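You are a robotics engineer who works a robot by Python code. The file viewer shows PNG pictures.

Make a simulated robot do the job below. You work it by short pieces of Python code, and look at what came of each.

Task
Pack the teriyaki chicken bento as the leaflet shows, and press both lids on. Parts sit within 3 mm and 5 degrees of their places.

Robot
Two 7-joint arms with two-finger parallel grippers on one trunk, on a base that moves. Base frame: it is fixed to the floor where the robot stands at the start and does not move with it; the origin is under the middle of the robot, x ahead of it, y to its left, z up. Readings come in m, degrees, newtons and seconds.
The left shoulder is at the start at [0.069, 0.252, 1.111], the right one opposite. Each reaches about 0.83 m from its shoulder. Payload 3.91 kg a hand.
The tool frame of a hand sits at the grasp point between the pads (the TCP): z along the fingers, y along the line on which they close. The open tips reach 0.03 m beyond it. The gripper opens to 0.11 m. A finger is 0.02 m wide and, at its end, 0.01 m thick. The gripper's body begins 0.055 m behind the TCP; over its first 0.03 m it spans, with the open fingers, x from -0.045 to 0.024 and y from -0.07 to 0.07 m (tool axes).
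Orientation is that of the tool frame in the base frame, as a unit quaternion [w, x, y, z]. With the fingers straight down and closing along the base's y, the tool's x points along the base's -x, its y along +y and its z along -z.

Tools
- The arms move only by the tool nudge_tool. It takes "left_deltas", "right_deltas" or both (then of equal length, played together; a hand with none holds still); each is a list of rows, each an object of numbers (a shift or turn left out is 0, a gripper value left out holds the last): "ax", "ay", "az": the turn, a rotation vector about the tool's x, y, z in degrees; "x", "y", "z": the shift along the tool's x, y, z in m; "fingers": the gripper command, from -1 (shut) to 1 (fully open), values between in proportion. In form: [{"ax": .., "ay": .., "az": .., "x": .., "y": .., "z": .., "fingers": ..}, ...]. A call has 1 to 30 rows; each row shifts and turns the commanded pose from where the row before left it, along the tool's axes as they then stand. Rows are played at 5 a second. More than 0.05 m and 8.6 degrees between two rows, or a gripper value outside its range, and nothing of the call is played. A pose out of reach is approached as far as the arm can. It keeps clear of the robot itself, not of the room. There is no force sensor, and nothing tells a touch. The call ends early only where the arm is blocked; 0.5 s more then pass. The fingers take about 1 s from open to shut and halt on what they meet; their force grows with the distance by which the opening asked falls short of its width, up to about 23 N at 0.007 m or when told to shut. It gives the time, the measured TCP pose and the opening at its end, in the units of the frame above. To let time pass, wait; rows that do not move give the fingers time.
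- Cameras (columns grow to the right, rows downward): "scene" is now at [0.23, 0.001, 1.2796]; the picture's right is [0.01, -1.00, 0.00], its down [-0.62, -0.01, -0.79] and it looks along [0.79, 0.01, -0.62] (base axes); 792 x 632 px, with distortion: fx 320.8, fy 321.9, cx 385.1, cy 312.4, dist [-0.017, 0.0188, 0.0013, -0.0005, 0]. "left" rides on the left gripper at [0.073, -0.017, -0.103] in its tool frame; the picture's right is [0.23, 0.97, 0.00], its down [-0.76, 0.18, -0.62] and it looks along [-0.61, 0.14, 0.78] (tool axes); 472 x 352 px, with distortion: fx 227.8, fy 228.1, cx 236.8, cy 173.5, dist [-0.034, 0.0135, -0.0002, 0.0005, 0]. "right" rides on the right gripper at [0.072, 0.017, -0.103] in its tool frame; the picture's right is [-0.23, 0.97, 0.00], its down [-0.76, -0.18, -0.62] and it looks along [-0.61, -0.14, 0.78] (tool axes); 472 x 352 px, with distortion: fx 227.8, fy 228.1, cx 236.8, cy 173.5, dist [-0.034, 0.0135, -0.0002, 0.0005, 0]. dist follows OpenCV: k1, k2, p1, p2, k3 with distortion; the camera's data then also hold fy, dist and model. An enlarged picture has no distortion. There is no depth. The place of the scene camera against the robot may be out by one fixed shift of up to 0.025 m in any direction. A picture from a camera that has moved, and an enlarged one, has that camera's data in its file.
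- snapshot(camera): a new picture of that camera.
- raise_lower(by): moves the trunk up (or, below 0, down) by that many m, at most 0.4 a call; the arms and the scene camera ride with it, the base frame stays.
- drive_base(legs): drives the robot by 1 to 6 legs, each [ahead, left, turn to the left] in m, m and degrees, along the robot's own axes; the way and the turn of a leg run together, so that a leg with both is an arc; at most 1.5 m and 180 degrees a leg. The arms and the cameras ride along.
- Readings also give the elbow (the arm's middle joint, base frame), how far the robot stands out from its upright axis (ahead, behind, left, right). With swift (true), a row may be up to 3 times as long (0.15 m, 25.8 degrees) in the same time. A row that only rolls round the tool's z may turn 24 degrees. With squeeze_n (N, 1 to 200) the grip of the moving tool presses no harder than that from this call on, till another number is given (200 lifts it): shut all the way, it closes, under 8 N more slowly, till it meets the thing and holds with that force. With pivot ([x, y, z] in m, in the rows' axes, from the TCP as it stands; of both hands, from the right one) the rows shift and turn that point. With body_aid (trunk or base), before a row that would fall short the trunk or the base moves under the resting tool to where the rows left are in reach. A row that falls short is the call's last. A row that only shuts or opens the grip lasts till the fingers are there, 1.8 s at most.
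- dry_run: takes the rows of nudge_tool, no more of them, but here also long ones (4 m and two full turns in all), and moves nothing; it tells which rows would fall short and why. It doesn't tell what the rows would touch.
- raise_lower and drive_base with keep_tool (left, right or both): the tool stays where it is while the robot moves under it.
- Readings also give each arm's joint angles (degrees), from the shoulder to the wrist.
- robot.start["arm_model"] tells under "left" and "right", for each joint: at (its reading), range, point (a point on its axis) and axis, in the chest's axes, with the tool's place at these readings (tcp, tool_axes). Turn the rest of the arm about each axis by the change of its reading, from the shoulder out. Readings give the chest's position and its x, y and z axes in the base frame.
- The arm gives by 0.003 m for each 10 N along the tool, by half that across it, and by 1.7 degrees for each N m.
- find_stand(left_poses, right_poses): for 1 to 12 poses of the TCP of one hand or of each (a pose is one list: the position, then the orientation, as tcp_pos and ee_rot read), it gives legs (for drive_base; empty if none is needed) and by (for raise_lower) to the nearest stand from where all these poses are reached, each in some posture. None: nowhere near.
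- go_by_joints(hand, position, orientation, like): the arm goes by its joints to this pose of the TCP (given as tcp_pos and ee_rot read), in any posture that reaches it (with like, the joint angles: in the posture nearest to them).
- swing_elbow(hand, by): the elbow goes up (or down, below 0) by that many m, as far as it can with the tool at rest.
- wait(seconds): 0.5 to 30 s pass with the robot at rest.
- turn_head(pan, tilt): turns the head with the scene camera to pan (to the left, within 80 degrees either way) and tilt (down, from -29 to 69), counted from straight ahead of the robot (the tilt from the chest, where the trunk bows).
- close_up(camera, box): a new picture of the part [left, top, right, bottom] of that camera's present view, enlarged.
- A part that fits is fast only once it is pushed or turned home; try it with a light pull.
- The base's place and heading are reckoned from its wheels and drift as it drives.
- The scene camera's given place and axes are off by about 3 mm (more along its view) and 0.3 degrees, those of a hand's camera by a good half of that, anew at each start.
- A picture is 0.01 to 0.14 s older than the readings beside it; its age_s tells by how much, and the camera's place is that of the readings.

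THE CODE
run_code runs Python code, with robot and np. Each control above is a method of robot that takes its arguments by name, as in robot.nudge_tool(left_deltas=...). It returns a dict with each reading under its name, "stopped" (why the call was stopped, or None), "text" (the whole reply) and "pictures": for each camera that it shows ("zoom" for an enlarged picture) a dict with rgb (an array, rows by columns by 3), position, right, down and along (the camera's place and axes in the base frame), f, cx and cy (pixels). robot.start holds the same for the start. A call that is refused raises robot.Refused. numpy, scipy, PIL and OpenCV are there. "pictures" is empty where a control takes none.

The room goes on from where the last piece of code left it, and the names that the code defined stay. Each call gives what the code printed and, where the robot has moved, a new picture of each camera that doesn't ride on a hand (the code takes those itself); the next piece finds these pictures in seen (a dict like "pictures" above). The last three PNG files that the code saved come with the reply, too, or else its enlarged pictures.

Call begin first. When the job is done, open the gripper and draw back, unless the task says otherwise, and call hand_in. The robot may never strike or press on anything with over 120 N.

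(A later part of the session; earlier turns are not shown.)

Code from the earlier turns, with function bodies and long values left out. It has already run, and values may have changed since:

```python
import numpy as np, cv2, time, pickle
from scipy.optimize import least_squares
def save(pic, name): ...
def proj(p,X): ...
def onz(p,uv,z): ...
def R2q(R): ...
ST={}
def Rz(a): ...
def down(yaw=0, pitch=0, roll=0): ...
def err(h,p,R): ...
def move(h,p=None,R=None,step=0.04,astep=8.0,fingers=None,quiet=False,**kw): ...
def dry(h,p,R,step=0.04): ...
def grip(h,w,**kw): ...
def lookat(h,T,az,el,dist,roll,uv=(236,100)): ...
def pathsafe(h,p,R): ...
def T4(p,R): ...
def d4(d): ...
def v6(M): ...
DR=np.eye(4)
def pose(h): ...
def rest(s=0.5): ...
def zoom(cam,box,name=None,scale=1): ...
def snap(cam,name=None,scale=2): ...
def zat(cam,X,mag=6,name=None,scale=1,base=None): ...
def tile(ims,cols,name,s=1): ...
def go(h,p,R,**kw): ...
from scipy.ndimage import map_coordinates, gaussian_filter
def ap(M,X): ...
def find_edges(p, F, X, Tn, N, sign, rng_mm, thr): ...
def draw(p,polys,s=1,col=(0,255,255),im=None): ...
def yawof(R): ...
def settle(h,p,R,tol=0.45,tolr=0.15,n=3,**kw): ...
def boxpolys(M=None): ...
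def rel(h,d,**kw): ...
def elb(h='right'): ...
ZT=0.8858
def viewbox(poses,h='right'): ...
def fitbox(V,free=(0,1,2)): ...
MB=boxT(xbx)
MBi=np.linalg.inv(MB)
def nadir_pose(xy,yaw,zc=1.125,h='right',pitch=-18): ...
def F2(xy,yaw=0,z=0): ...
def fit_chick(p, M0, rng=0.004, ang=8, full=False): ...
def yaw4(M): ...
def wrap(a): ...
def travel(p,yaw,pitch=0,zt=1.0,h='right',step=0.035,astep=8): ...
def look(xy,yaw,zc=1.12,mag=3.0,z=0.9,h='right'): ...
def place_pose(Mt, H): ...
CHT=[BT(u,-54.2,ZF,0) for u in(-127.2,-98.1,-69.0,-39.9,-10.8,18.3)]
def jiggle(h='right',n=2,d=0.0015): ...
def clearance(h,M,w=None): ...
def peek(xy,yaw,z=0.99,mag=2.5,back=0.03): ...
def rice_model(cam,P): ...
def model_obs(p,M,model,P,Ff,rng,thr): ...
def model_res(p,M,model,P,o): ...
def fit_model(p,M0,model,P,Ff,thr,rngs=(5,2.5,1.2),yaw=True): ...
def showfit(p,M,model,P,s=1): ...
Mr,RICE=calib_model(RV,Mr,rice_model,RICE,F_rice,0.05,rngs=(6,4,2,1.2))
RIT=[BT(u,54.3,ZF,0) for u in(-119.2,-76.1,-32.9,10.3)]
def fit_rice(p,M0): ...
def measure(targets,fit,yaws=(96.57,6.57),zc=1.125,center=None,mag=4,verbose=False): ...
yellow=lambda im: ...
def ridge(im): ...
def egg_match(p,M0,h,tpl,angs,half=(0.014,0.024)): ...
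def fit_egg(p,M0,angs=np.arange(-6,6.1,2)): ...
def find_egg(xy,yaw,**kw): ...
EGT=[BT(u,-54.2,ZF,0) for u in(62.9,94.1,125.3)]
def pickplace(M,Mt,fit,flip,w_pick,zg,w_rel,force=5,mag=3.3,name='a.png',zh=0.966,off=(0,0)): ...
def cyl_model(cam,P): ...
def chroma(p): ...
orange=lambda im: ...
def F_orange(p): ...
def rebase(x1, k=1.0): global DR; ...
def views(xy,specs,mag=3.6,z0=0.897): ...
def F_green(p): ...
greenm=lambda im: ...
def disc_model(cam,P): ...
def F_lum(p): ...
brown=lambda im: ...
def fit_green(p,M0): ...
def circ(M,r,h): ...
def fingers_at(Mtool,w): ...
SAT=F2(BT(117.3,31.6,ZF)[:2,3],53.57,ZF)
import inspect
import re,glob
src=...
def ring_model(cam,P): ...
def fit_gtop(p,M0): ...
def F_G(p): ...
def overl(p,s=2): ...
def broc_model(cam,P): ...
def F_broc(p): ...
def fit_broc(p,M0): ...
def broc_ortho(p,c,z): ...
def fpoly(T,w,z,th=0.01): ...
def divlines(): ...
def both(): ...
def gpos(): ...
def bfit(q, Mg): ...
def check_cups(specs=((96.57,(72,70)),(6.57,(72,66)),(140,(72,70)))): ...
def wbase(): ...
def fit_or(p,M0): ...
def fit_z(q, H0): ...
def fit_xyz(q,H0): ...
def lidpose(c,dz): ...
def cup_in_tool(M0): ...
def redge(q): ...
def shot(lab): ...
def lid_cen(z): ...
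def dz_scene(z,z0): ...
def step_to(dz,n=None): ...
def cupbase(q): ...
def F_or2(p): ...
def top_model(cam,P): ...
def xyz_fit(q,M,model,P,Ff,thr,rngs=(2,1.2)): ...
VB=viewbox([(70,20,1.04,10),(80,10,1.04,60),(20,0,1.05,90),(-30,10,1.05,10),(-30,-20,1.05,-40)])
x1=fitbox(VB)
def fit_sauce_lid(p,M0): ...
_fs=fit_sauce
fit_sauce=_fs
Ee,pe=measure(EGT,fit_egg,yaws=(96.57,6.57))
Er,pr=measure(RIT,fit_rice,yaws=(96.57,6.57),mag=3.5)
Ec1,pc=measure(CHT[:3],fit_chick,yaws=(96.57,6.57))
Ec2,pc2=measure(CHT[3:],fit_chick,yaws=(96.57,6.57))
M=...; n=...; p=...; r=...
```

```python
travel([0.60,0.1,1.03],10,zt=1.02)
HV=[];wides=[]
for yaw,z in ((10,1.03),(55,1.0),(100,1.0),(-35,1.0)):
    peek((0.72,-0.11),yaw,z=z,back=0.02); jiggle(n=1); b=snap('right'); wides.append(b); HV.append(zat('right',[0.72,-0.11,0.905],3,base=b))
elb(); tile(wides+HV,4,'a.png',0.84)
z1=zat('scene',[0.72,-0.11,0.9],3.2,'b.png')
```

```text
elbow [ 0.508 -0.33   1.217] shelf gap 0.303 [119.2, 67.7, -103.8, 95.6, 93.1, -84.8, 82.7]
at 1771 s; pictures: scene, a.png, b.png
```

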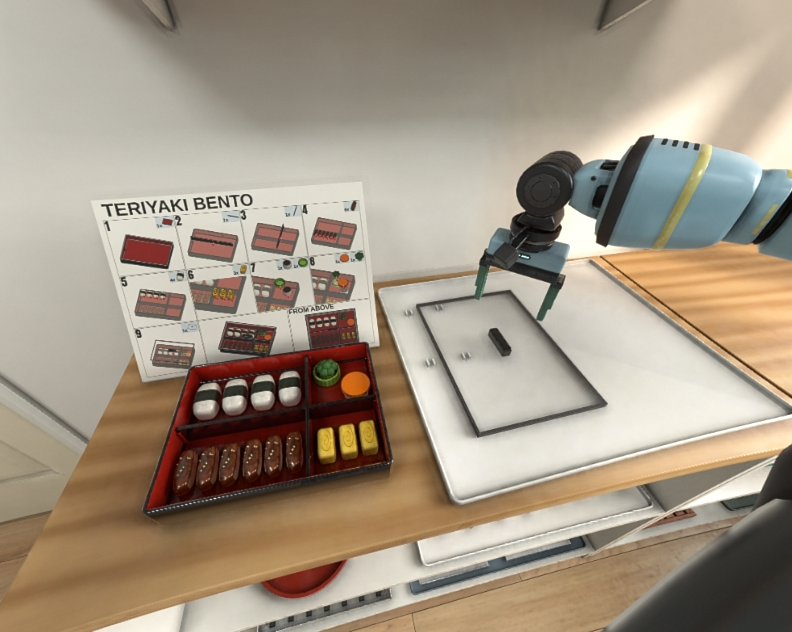

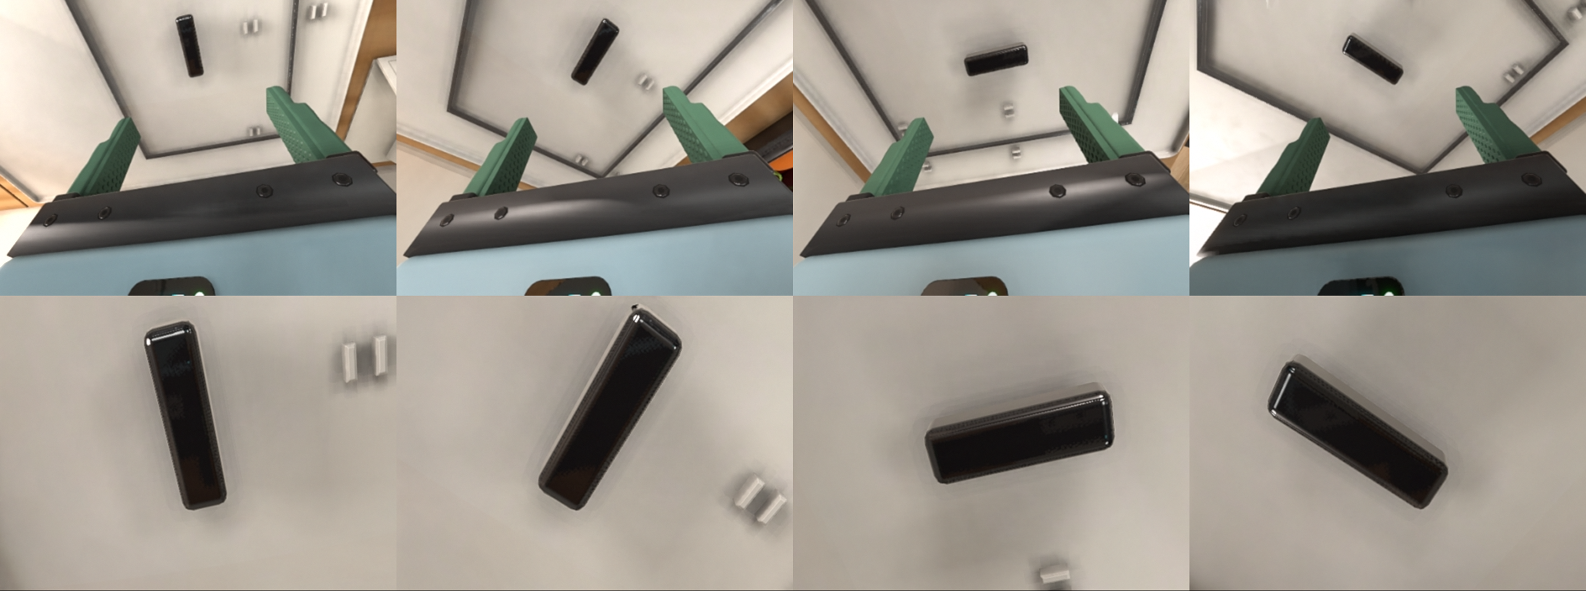

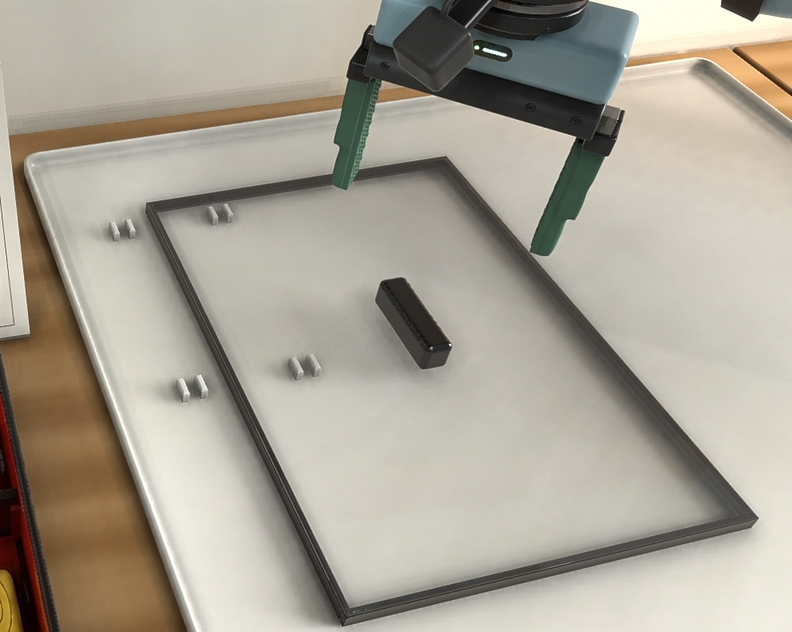

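```python
LV=[]
def wide_pics(cam='right'):
    b=snap(cam); return [zoom(cam,[0,0,236,176]),zoom(cam,[236,0,472,176])]
for xy,yaw,z in (((0.70,-0.11),-35,1.03),((0.68,-0.11),10,1.04),((0.76,-0.11),10,1.04),((0.76,-0.11),100,1.04),((0.66,-0.11),100,1.04),((0.70,-0.14),-80,1.04),((0.62,-0.13),55,1.02)):
    try:
        travel([*xy,z],yaw,zt=1.02); rest(); jiggle(n=2); LV+=wide_pics()
    except RuntimeError as ex:
        if 'stopped' in str(ex): raise
        print(xy,yaw,str(ex)[:120])
sc_=snap('scene'); print(len(LV))
for u in ((419,305),(512,291),(606,405),(478,435)): print(onz(sc_,np.array(u,float),ZT+0.008))
tile(LV,4,'a.png',0.84)
```

```text
14
[0.8382 0.0173 0.8938]
[ 0.8707 -0.2033  0.8938]
[ 0.5722 -0.2439  0.8938]
[ 0.5391 -0.0233  0.8938]
at 1806 s; pictures: scene, a.png
```

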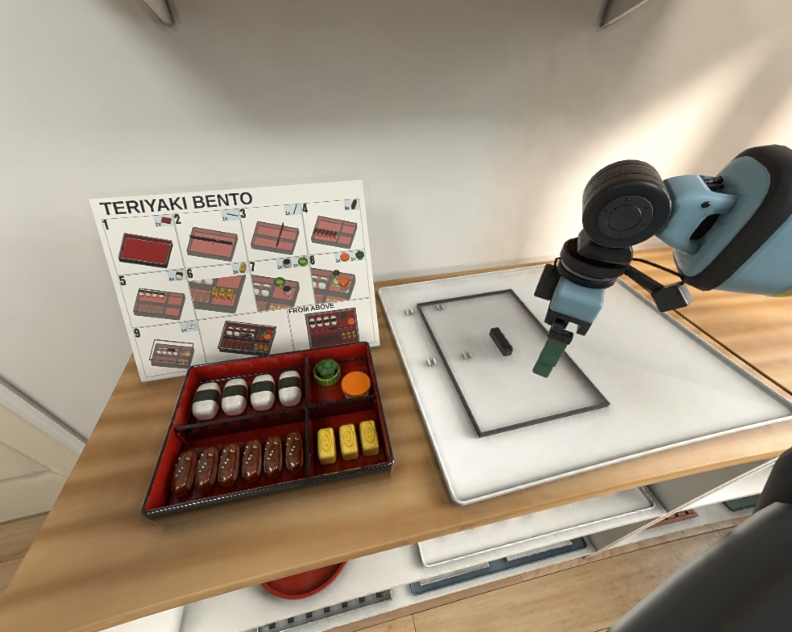

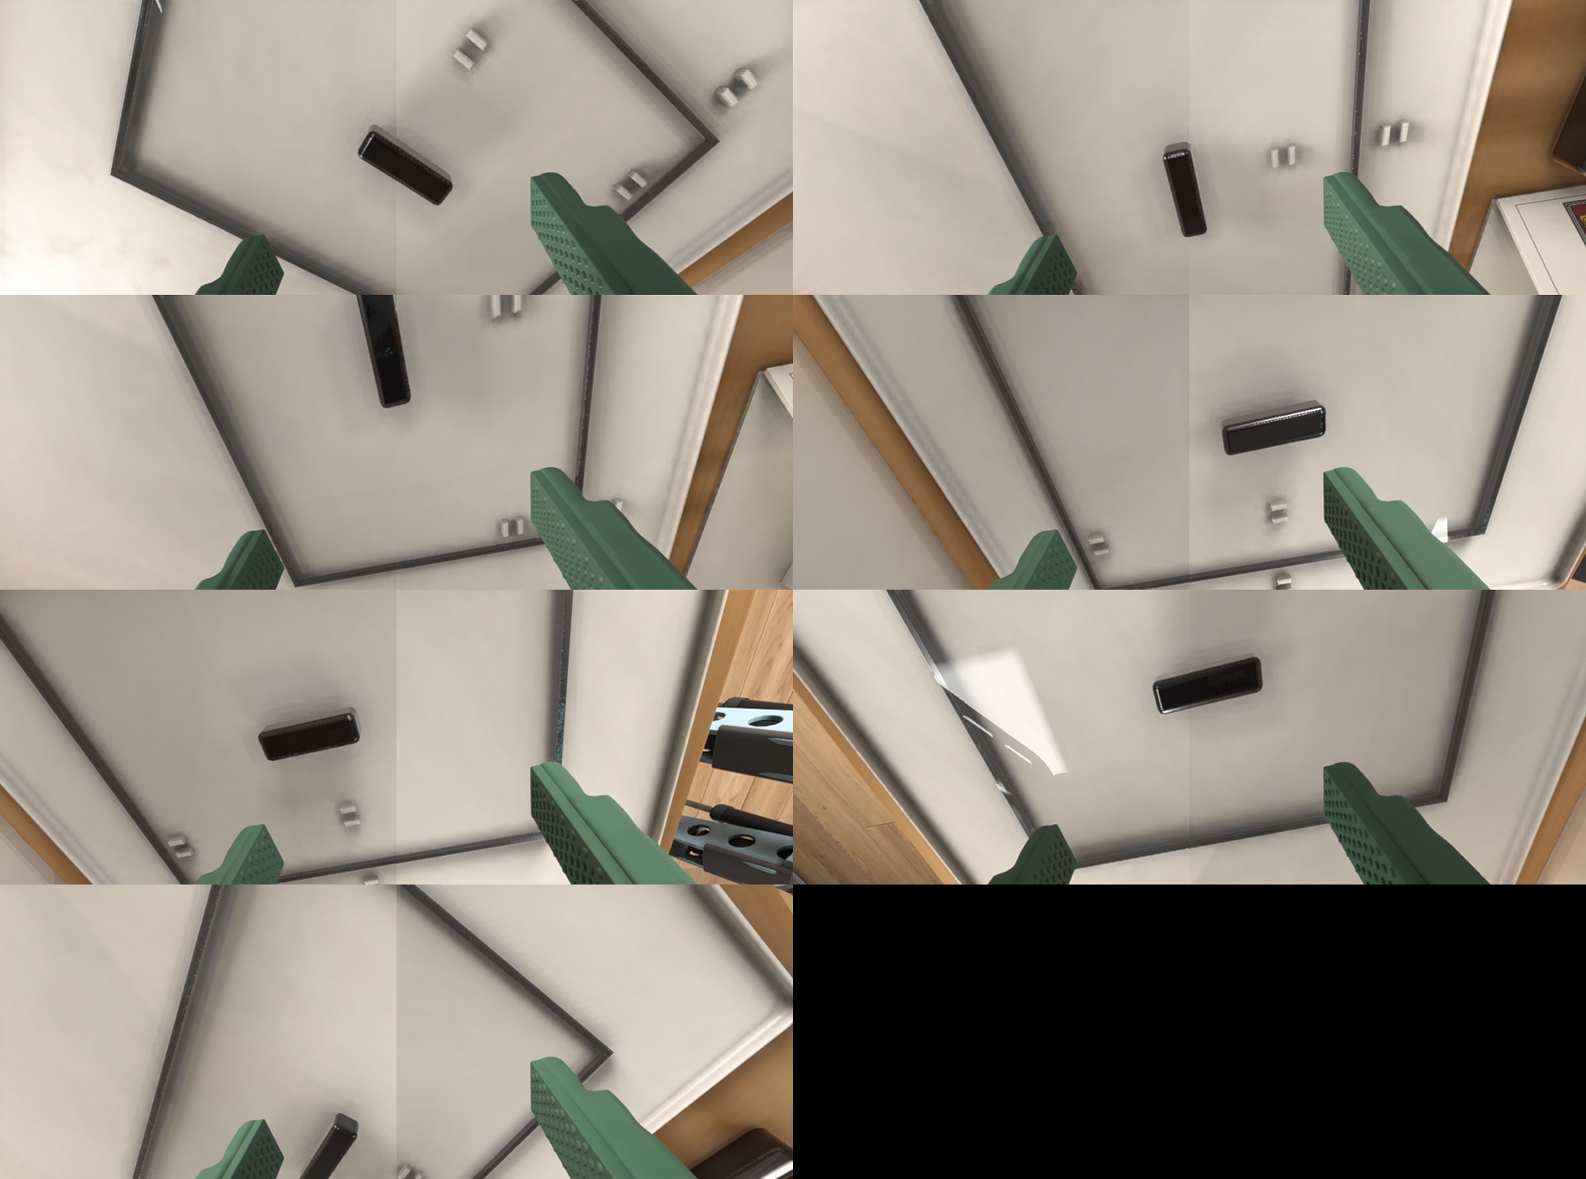

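```python
def frame_model(cam,P,inner=True,n=24):
    a,b,t,h=P; out=[]
    for ax,half,L in ((0,a,b),(1,b,a)):
        for sg in (1,-1):
            nv=np.zeros(3); nv[ax]=sg; tv=np.zeros(3); tv[1-ax]=1; c=cam@nv
            for s in np.linspace(-L+0.008,L-0.008,n):
                out.append((nv*half+tv*s+[0,0,h if c<half else 0],tv,nv))
                if inner: out.append((nv*(half-t)+tv*s+[0,0,0 if c<half-t else h],tv,-nv))
    return [np.array(x,float) for x in zip(*out)]
def F_dark(p):
    im=p['rgb'].astype(float); return gaussian_filter(im.mean(2)/255,0.8)
def fingermask(p):
    im=p['rgb'].astype(float); m=(im[...,1]>im[...,0]*1.12+3); return cv2.dilate(m.astype(np.uint8),np.ones((13,13)))>0
def obs_masked(p,M,model,P,Ff,rng,thr):
    o=model_obs(p,M,model,P,Ff,rng,thr)
    if len(o[0])==0: return o
    m=fingermask(p); u=np.round(o[1]).astype(int); k=~m[np.clip(u[:,1],0,m.shape[0]-1),np.clip(u[:,0],0,m.shape[1]-1)]
    return tuple(np.asarray(x)[k] for x in o)
def fit_multi(ps,M0,model,P,Ff,thr,rngs,free6=(0,1,2,3,4,5),freeP=None,pw=0.05):
    P=np.array(P,float); freeP=list(range(len(P))) if freeP is None else list(freeP); free6=list(free6); x=np.zeros(len(free6)+len(freeP))
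    def un(x):
        d=np.zeros(6); d[free6]=x[:len(free6)]; Q=P.copy(); Q[freeP]+=x[len(free6):]; return M0@d4(d),Q
    for rng in rngs:
        M,Q=un(x); O=[(p,obs_masked(p,M,model,Q,Ff,rng,thr)) for p in ps]; O=[(p,o) for p,o in O if len(o[0])]
        def f(x):
            M,Q=un(x); return np.r_[np.concatenate([model_res(p,M,model,Q,o) for p,o in O]),x*1000*pw]
        s=least_squares(f,x,loss='soft_l1',f_scale=0.3,x_scale=0.001); x=s.x
    M,Q=un(x); return M,Q,float(np.percentile(np.abs(s.fun),70)),len(s.fun)-len(x)
ML0=F2([0.705,-0.1133],7.8,ZT); FP=np.array([0.1525,0.1125,0.003,0.008])
ML,FP,r,n=fit_multi(LV,ML0,frame_model,FP,F_dark,0.04,(5,2.5,1.5,1.0))
print(ML[:3,3],yaw4(ML),'tilt',np.degrees(ML[:2,2]),FP,r,n)
def bar_model(cam,P):
    a,b,z0,z1=P; out=[]
    for ax,half,L in ((0,a,b),(1,b,a)):
        for sg in (1,-1):
            nv=np.zeros(3); nv[ax]=sg; tv=np.zeros(3); tv[1-ax]=1; c=cam@nv
            for s in np.linspace(-L+0.004,L-0.004,12 if ax else 4): out.append((nv*half+tv*s+[0,0,z1 if c<half else z0],tv,nv))
    return [np.array(x,float) for x in zip(*out)]
MH,HP,r,n=fit_multi(HV+LV,ML,bar_model,[0.03,0.008,0.008,0.022],F_dark,0.04,(5,2.5,1.5,1.0),free6=(0,1,5))
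print('handle',np.round((np.linalg.inv(ML)@MH)[:3,3]*1000,2),yaw4(MH),HP,r,n)
tile([showfit(LV[i],ML,frame_model,FP) for i in (0,1,12,13)]+[showfit(HV[i],MH,bar_model,HP) for i in (0,2)],2,'a.png',1.5)
```

```text
[ 0.7085 -0.1136  0.8858] 8.903227951003531 tilt [-0.0231 -0.0905] [0.1522 0.1146 0.0025 0.0075] 0.1956276105397403 250
handle [ 2.67  0.01 -0.  ] 9.043141340959387 [0.0297 0.0087 0.0265 0.0269] 0.2844156943428653 312
at 1806 s; pictures: a.png
```

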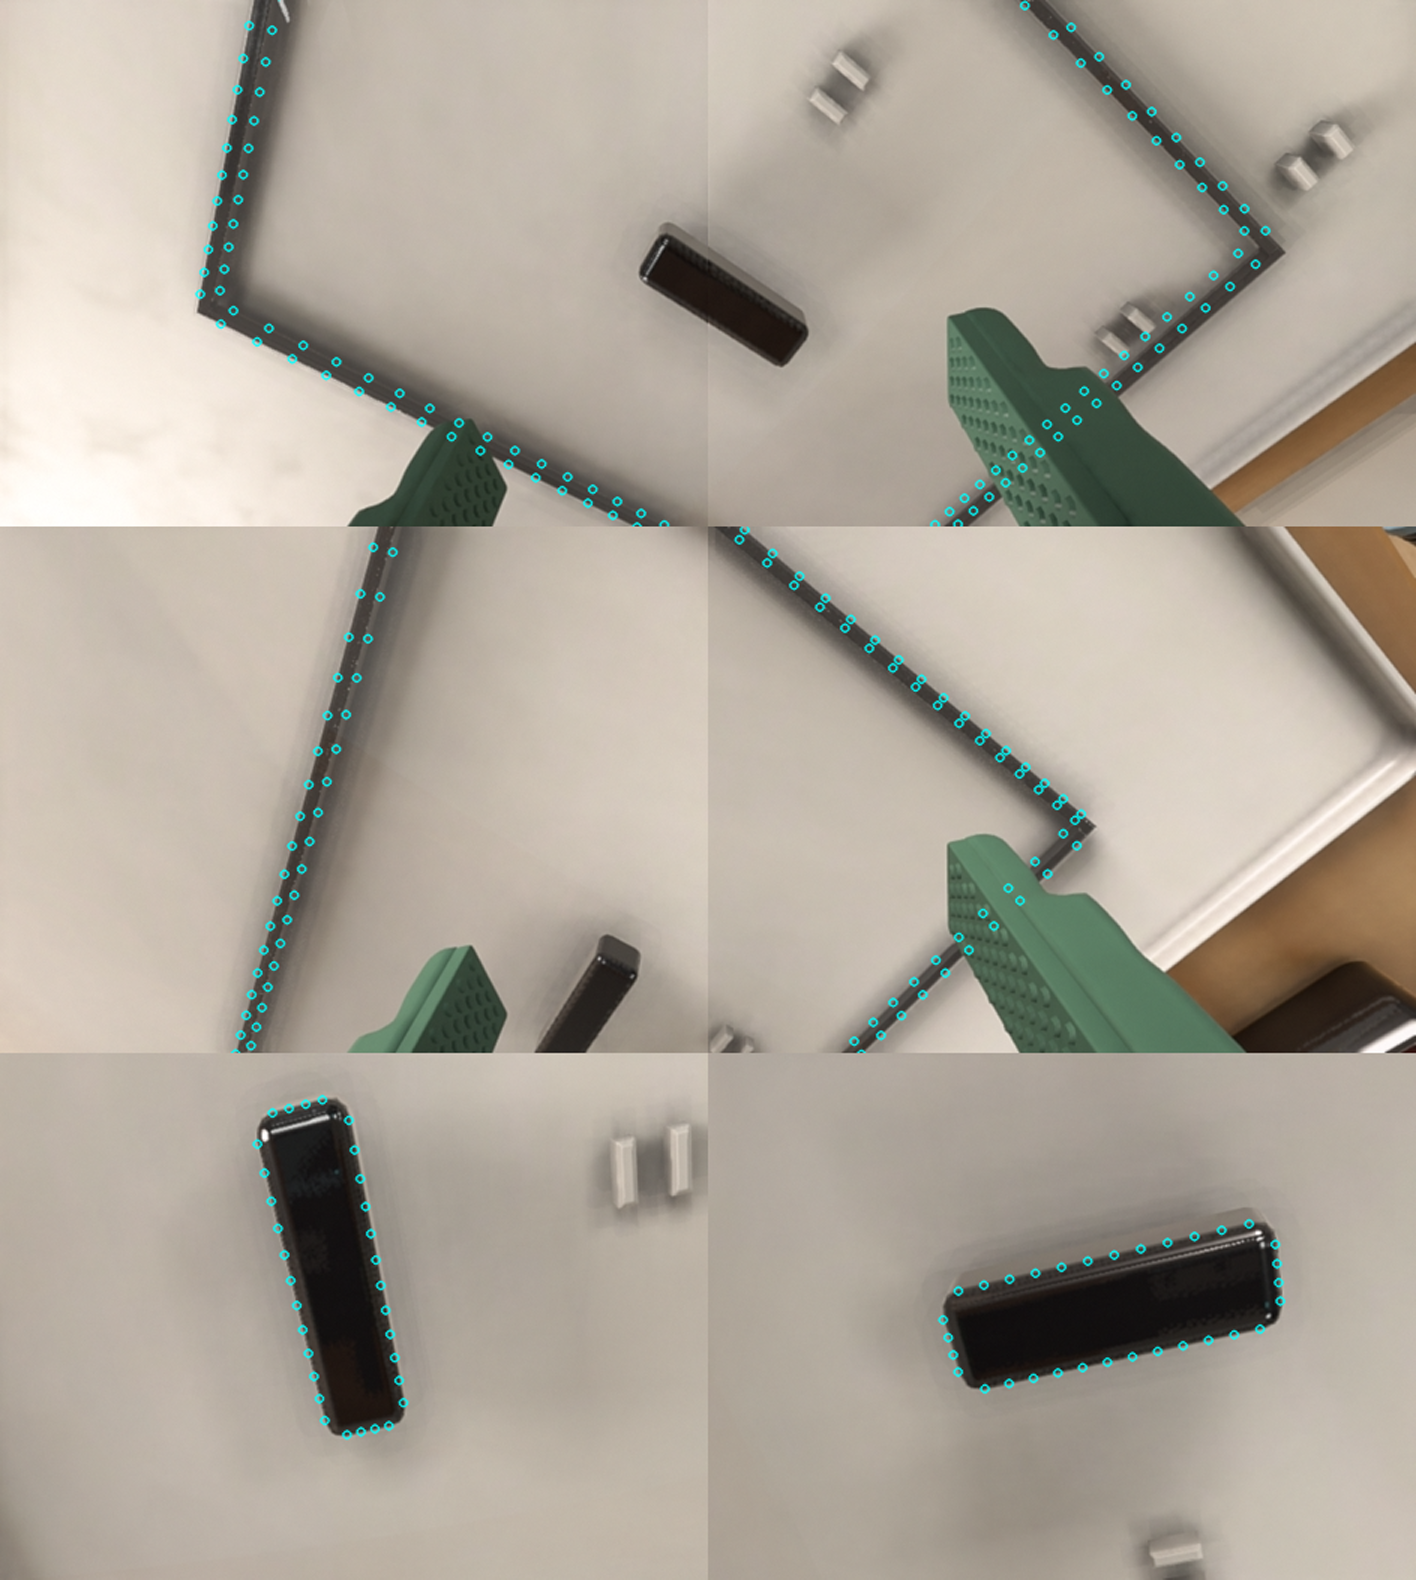

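```python
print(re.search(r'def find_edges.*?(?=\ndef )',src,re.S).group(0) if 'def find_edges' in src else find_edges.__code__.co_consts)
ML0=F2(MH[:2,3],yaw4(MH),ZT); FP=np.array([0.155,0.115,0.003,0.008])
for thr in (0.04,0.02):
    ML,FP2,r,n=fit_multi(LV,ML0,frame_model,FP,F_dark,thr,(3,2,1.5,1.2))
    print(ML[:3,3],yaw4(ML),'tilt',np.degrees(ML[:2,2]),FP2*1000,r,n, np.round((np.linalg.inv(ML)@MH)[:3,3]*1000,2))
FP=FP2
a=zat('scene',ap(ML,[-0.15,0.11,0.004]),14); b=zat('scene',ap(MB,[0.148,-0.108,0.92-MB[2,3]]),14); c=zat('scene',ap(ML,[0,0,0.02]),12); d=zat('scene',ap(MB,[-0.148,-0.108,0.92-MB[2,3]]),14)
tile([a,b,c,d],2,'a.png',0.9)
```

```text
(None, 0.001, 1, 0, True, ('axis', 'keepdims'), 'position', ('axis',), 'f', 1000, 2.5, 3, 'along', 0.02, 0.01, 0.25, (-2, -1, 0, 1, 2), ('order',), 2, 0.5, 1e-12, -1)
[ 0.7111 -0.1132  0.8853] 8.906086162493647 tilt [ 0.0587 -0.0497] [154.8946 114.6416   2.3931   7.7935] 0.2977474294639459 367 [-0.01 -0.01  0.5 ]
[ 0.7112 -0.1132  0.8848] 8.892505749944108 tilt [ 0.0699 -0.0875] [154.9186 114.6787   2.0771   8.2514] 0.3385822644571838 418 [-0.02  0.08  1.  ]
at 1806 s; pictures: a.png
```

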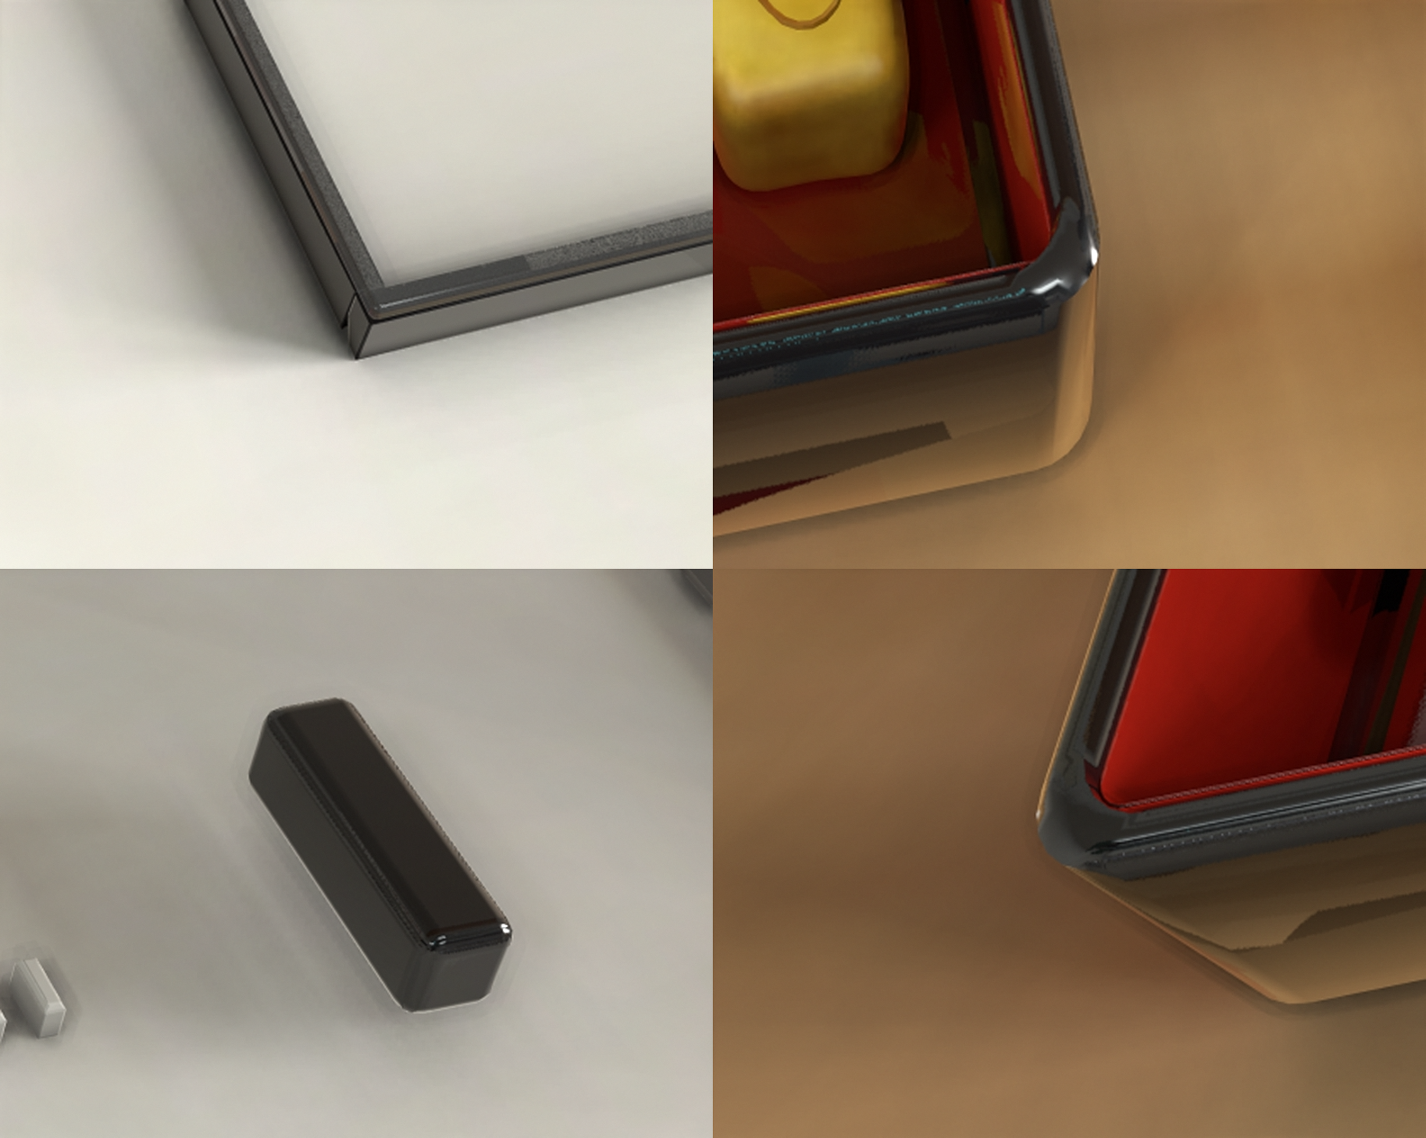

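```python
X=ap(ML,[-0.029,-0.008,0.02]); print('px/mm vertical',np.linalg.norm(proj(c,X+[0,0,.001])-proj(c,X))*0.9)
X=ap(ML,[-0.155,0.114,0.004]); print('px/mm vertical corner',np.linalg.norm(proj(a,X+[0,0,.001])-proj(a,X))*0.9)
MH,HP,r,n=fit_multi(HV+LV,ML,bar_model,[0.0297,0.0087,0.010,0.028],lambda p:gaussian_filter(np.clip(p['rgb'].astype(float).mean(2),60,255)/255,0.8),0.012,(1.5,1.0),free6=(0,1,5)); print(HP*1000,r,n,yaw4(MH))
for z in (0.955,0.99):
    print(robot.find_stand(right_poses=[list(ap(np.linalg.inv(DR),[0.5873,0.2699,z]))+list(R2q(np.linalg.inv(DR)[:3,:3]@down(96.57)))])['text'][:200])
travel([0.60,0.0,1.03],60,zt=1.02)
print(dry('right',[0.5873,0.2699,0.995],down(96.57))[:300])
```

```text
px/mm vertical 4.225820638406034
px/mm vertical corner 4.352476281454718
[29.4155  8.3323 12.7875 29.2474] 0.2573191130601706 283 9.001536781057446
legs: []
by: 0.0
legs: []
by: 0.0
every row is in reach
at 1808 s; pictures: scene
```

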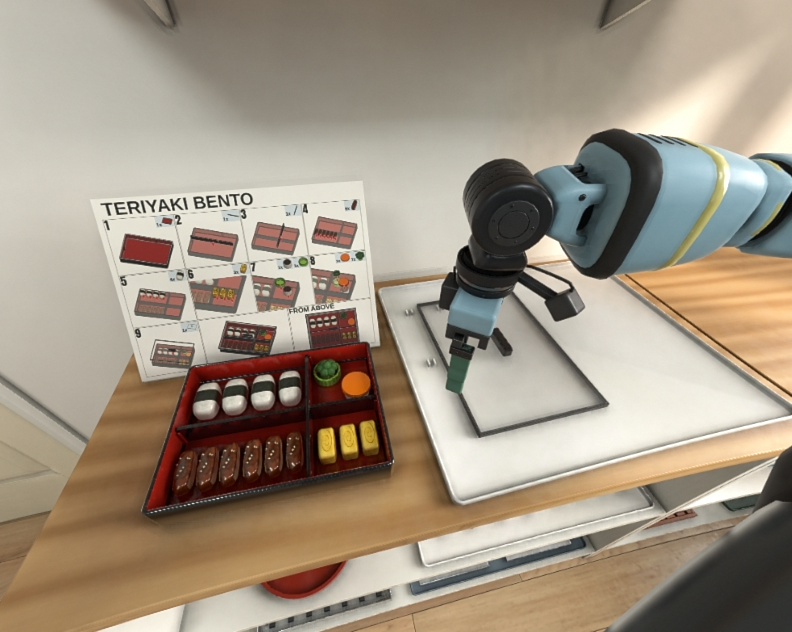

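```python
grip('right',0.035)
cB=MB[:2,3]
travel([cB[0],cB[1],0.985],96.57,zt=1.0); settle('right',[cB[0],cB[1],0.975],down(96.57),tolr=0.15,n=3); elb()
br=snap('right')
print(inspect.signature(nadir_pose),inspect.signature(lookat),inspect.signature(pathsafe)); print(pose('left'),ST['left_joint angles'],ST['left_opening'])
pl,Rl=nadir_pose(ap(MB,[-0.165,-0.06,0])[:2],-10,1.17,'left'); print(pl,dry('left',pl,Rl)[:200],clearance('left',T4(pl,Rl)))
save(draw(br,boxpolys(),2.5),'a.png')
```

```text
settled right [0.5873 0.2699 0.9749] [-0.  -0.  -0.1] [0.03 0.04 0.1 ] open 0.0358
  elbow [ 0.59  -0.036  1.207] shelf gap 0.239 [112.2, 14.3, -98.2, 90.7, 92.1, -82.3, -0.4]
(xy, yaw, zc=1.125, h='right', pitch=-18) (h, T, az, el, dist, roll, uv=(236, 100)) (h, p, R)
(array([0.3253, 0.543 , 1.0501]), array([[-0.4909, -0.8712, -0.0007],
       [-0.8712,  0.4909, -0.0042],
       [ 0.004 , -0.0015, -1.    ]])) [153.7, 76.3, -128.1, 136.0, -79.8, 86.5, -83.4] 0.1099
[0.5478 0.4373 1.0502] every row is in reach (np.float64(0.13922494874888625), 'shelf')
at 1816 s; pictures: scene, a.png
```

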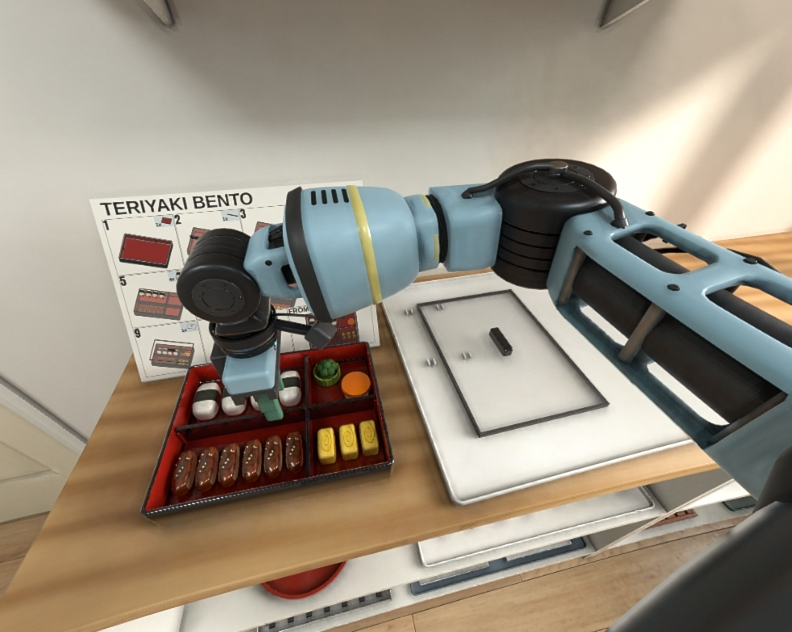

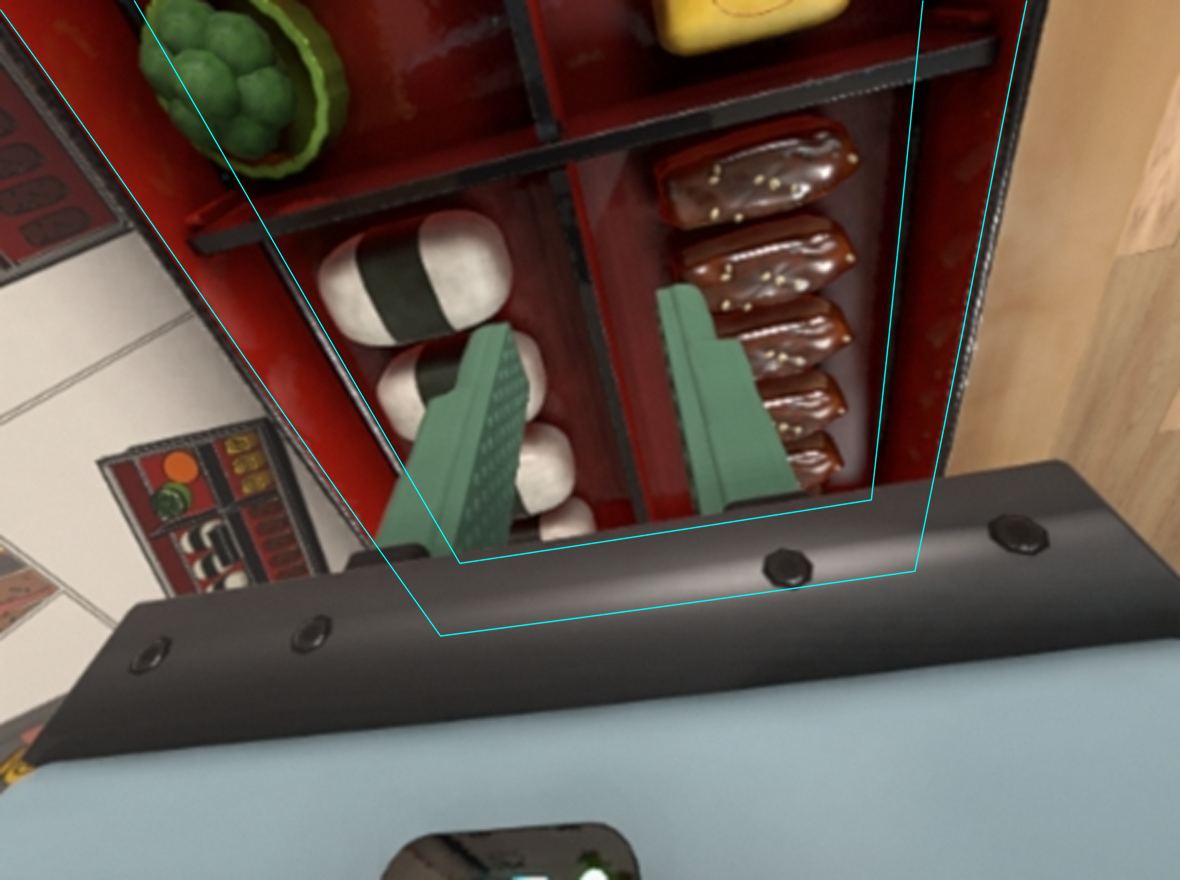

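```python
YL=8.95; ML=F2(ML[:2,3],YL,ZT)
grip('right',0.04)
travel([0.62,0.0,1.01],50,zt=1.0); travel([ML[0,3],ML[1,3],0.97],YL,zt=1.0); settle('right',[ML[0,3],ML[1,3],0.962],down(YL),tolr=0.15,n=2)
def F_h(p): return gaussian_filter(np.clip(p['rgb'].astype(float).mean(2),0,255)/255,0.8)
HP=np.array([0.0296,0.0086,0.0265,0.0272])
def fit_handle(q,M): 
    M2,_,r,n=fit_multi([q],M,bar_model,HP,F_h,0.04,(3,1.5,1.0),free6=(0,1,5),freeP=()); return M2,r,n
q=zat('right',ap(ML,[0,0,0.025]),2.6); M,r,n=fit_handle(q,ML); print(M[:3,3],yaw4(M),r,n)
move('right',[M[0,3],M[1,3],0.94],down(YL),step=0.006,quiet=True); settle('right',[M[0,3],M[1,3],ZT+0.0445],down(YL),tolr=0.15,n=2,step=0.004)
q=zat('right',ap(ML,[0,0,0.025]),2.4); M,r,n=fit_handle(q,M); H=np.linalg.inv(q['tcp'])@M; print(np.round(H[:3,3]*1000,1),wrap(yaw4(H)),r,n)
zs=zat('scene',ap(ML,[0,0,0.03]),8)
tile([showfit(q,M,bar_model,HP),cv2.resize(zs['rgb'],(441,352))],2,'a.png',1.5)
```

```text
settled right [ 0.7111 -0.1132  0.962 ] [-0.1  0.   0. ] [ 0.16 -0.11 -0.25] open 0.0396
[ 0.7112 -0.1137  0.8858] 8.90939633352425 0.08889716054971333 32
  settled right [ 0.711  -0.1136  0.9303] [-0.1  0.1 -0. ] [ 0.03 -0.03 -0.11] open 0.0396
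[-0.1 -0.1 44.5] 179.8012903824955 0.13840257666313918 30
at 1829 s; pictures: scene, a.png
```

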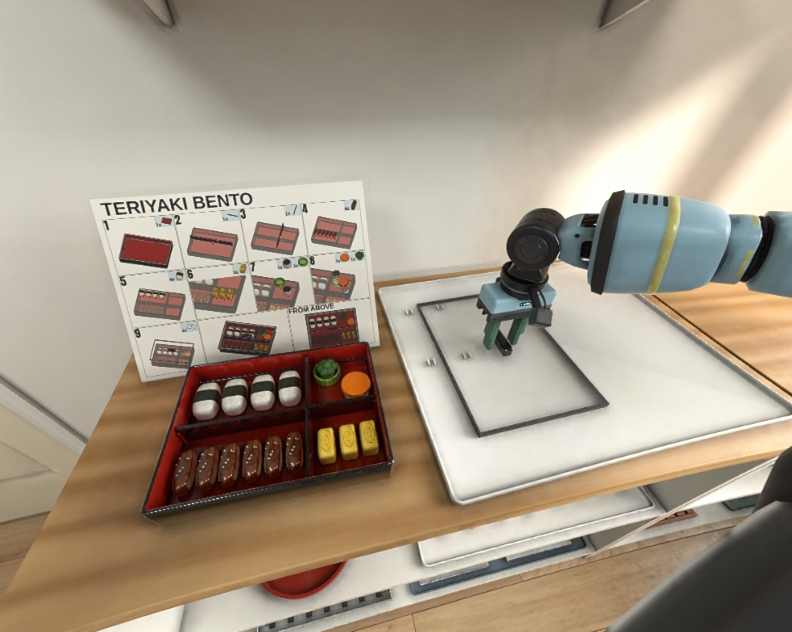

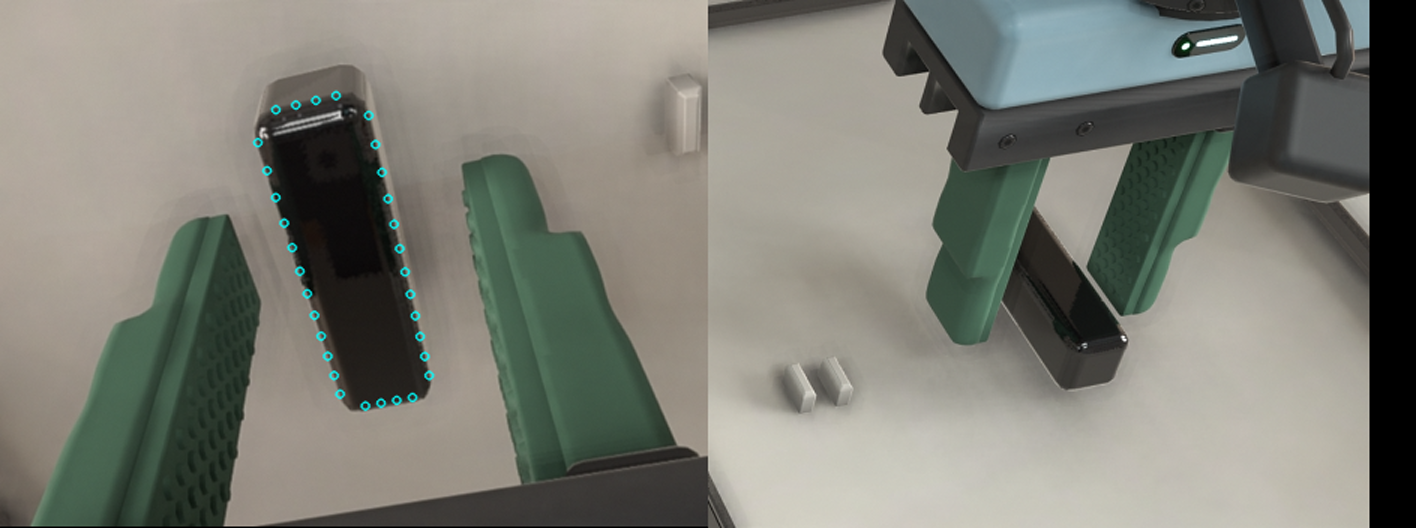

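```python
def scene_lid_pics(M):
    b=snap('scene'); return [zat('scene',ap(M,[sx*0.12,sy*0.085,0.004]),6,base=b) for sx in (1,-1) for sy in (1,-1)]
S0=scene_lid_pics(ML)
Ms0,_,r,n=fit_multi(S0,ML,frame_model,FP,F_dark,0.03,(7,4,2,1.2),freeP=(),pw=0.02); print('scene lid',np.round(v6(np.linalg.inv(ML)@Ms0)[:3]*1000,1),np.round(np.degrees(v6(np.linalg.inv(ML)@Ms0)[3:]),2),r,n)
grip('right',0.0,squeeze_n=6); rest(0.5); print(ST['right_opening']); grip('right',0.0,squeeze_n=200); rest(0.6); print(ST['right_opening'])
def lid_inhand(H,free6=(0,1,2,3,4,5)):
    W=wide_pics(); T=W[0]['tcp']; q=zat('right',ap(T@H,[0,0,0.025]),2.4)
    Mh,r,n=fit_handle(q,q['tcp']@H); Hh=np.linalg.inv(q['tcp'])@Mh
    M,_,r2,n2=fit_multi(W,T@H,frame_model,FP,F_dark,0.02,(4,2,1.2),free6=(1,2,3,5),freeP=()); Hf=np.linalg.inv(T)@M; d=v6(np.linalg.inv(H)@Hf)
    print(' handle',np.round(Hh[:3,3]*1000,2),round(wrap(yaw4(Hh)),2),round(r,2),n,'| frame',np.round(Hf[:3,3]*1000,2),round(wrap(yaw4(Hf)),2),'roll',round(np.degrees(d[3]),2),round(r2,2),n2); return Hh,Hf,W
Hh,Hf,W0=lid_inhand(H)
rel('right',[0,0,0.006],step=0.002,quiet=True); rest(); rel('right',[0,0,0.014],step=0.004,quiet=True); rest(1.0)
Hh2,Hf2,W1=lid_inhand(H)
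Mn=T4([0,0,0.02],np.eye(3))@Ms0; S1=scene_lid_pics(Mn); Ms1,_,r,n=fit_multi(S1,Mn,frame_model,FP,F_dark,0.03,(5,3,2,1.2),freeP=(),pw=0.02); d=v6(np.linalg.inv(Ms0)@Ms1); print('scene moved',np.round(d[:3]*1000,1),np.round(np.degrees(d[3:]),2),r,n)
tile([showfit(p,p['tcp']@Hf2,frame_model,FP) for p in W1],2,'a.png',1.5)
```

```text
scene lid [-0.3 -5.8 -4.1] [ 0.24 -0.38  0.08] 0.4172719791954942 149
0.0179
0.0178
 handle [ 0.08  0.25 44.45] 179.84 0.08 13 | frame [-0.08  0.41 44.34] 179.79 roll -0.02 0.3 24
 handle [ 0.06  0.19 44.45] 179.87 0.1 13 | frame [-0.08  0.52 44.48] 179.85 roll -0.03 0.27 32
scene moved [-0.9  3.7 22.4] [-0.2   0.46 -0.13] 0.15663565120812786 145
at 1836 s; pictures: scene, a.png
```

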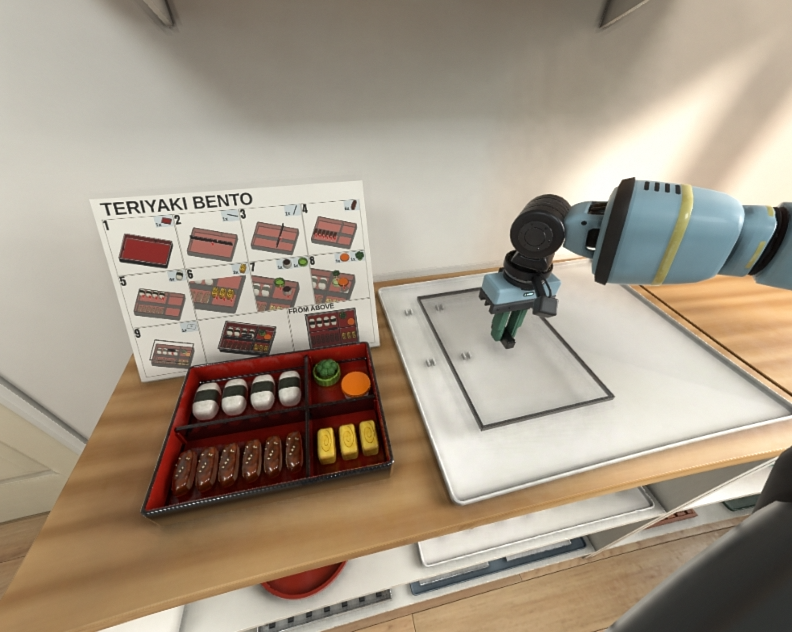

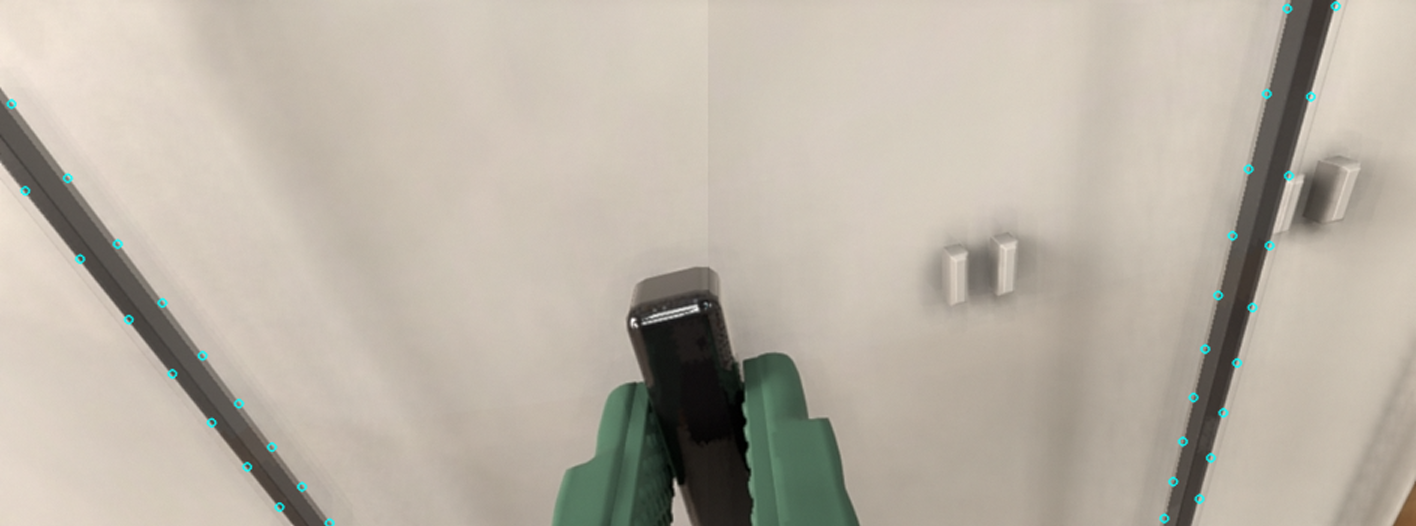

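```python
HL=T4([0.0,0.0003,0.0445],Hf2[:3,:3]); HL=T4([0.00005,0.0003,0.04447],(F2([0,0],0,0)[:3,:3]@Hh2[:3,:3])); print(np.round(HL,4))
p0,R0=pose('right'); move('right',[p0[0],p0[1],1.005],down(YL),step=0.01,quiet=True)
r=go('right',[0.62,-0.07,1.005],down(96.57),step=0.015,astep=4); assert r is not None
r=go('right',[cB[0],cB[1],1.005],down(96.57),step=0.016,astep=4); assert r is not None
rest(1.0); Hh,Hf,W=lid_inhand(HL); elb()
tile([showfit(p,p['tcp']@HL,frame_model,FP) for p in W],2,'a.png',1.5)
```

```text
[[-1.      0.0023 -0.0006  0.    ]
 [ 0.0023  1.      0.0005  0.0003]
 [ 0.0006  0.0005 -1.      0.0445]
 [ 0.      0.      0.      1.    ]]
right at [ 0.62   -0.07    1.0044] err mm [ 0.  -0.  -0.6] deg [0.   0.   0.23] open 0.0178
right at [0.5878 0.2701 1.0055] err mm [0.5 0.2 0.5] deg [-0.07  0.06  0.17] open 0.0178
 handle [-2.28  0.07 44.47] 179.81 0.13 9 | frame [ 0.05  0.6  44.48] 179.88 roll -0.01 0.16 23
  elbow [ 0.589 -0.035  1.223] shelf gap 0.226 [115.4, 14.3, -97.3, 90.6, 95.3, -84.1, -0.8]
at 1848 s; pictures: scene, a.png
```

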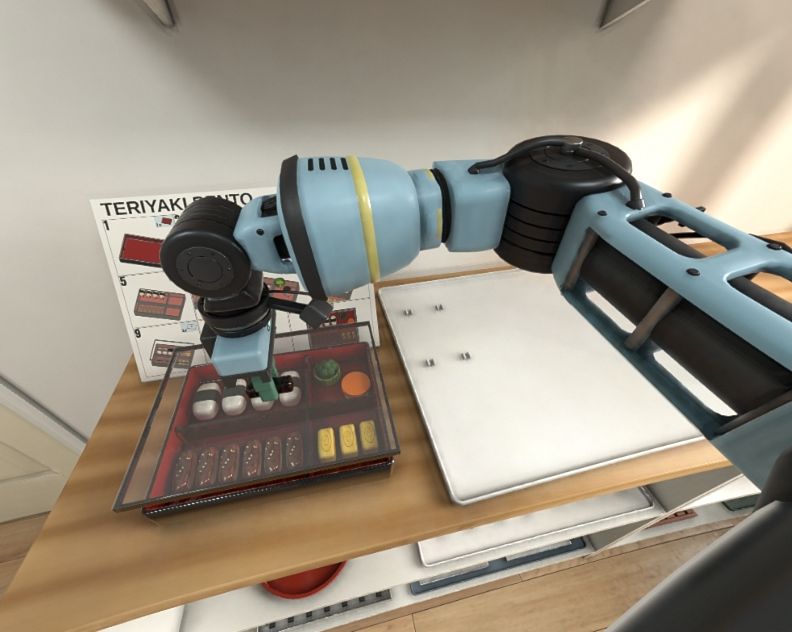

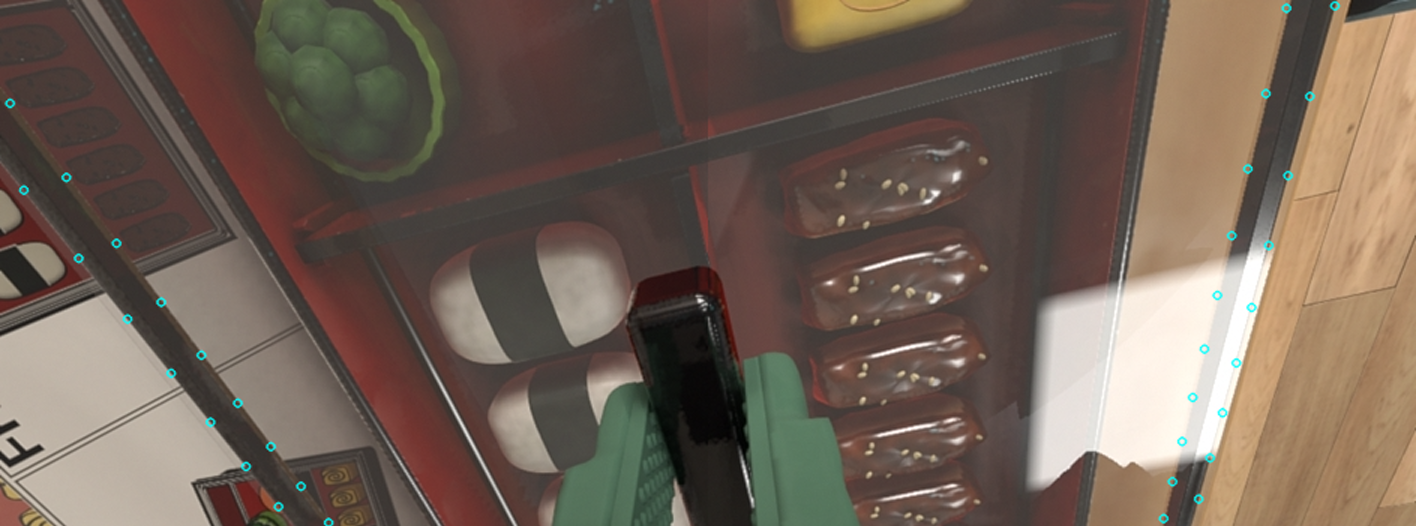

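```python
HL=T4([0.00005,0.0004,0.04447],Rz(-0.0)@HL[:3,:3])
Mt=F2(cB,96.57,0.9325); pT,RT=place_pose(Mt,HL); print(pT,yawof(RT))
move('right',pT+[0,0,0.008],RT,step=0.005,quiet=True); settle('right',pT,RT,tol=0.3,tolr=0.1,n=3,step=0.003)
for k in range(2): jiggle(n=1); snap('right')
print(err('right',pT,RT))
def corners(z=0.93,mag=12):
    b=snap('scene'); return [zat('scene',ap(MB,[sx*0.148,sy*0.108,z-MB[2,3]]),mag,base=b) for sx,sy in ((-1,1),(1,1),(-1,-1),(1,-1))]
C=corners(); tile(C,2,'a.png',0.9)
pl,Rl=nadir_pose(ap(MB,[-0.19,-0.07,0])[:2],-10,1.15,'left'); r=go('left',pl,Rl); rest(); bl=snap('left','b.png',2.5)
```

```text
[0.5877 0.27   0.977 ] 96.4396671017244
  settled right [0.5877 0.27   0.977 ] [0. 0. 0.] [-0. -0.  0.] open 0.0178
(array([-0.166 ,  0.1268,  0.022 ]), array([ 0.0158, -0.0332,  0.1401]))
left at [0.5353 0.4609 1.0298] err mm [ 0.3 -0.  -0.5] deg [-0.05 -0.06 -0.09] open 0.1099
at 1858 s; pictures: scene, a.png, b.png
```

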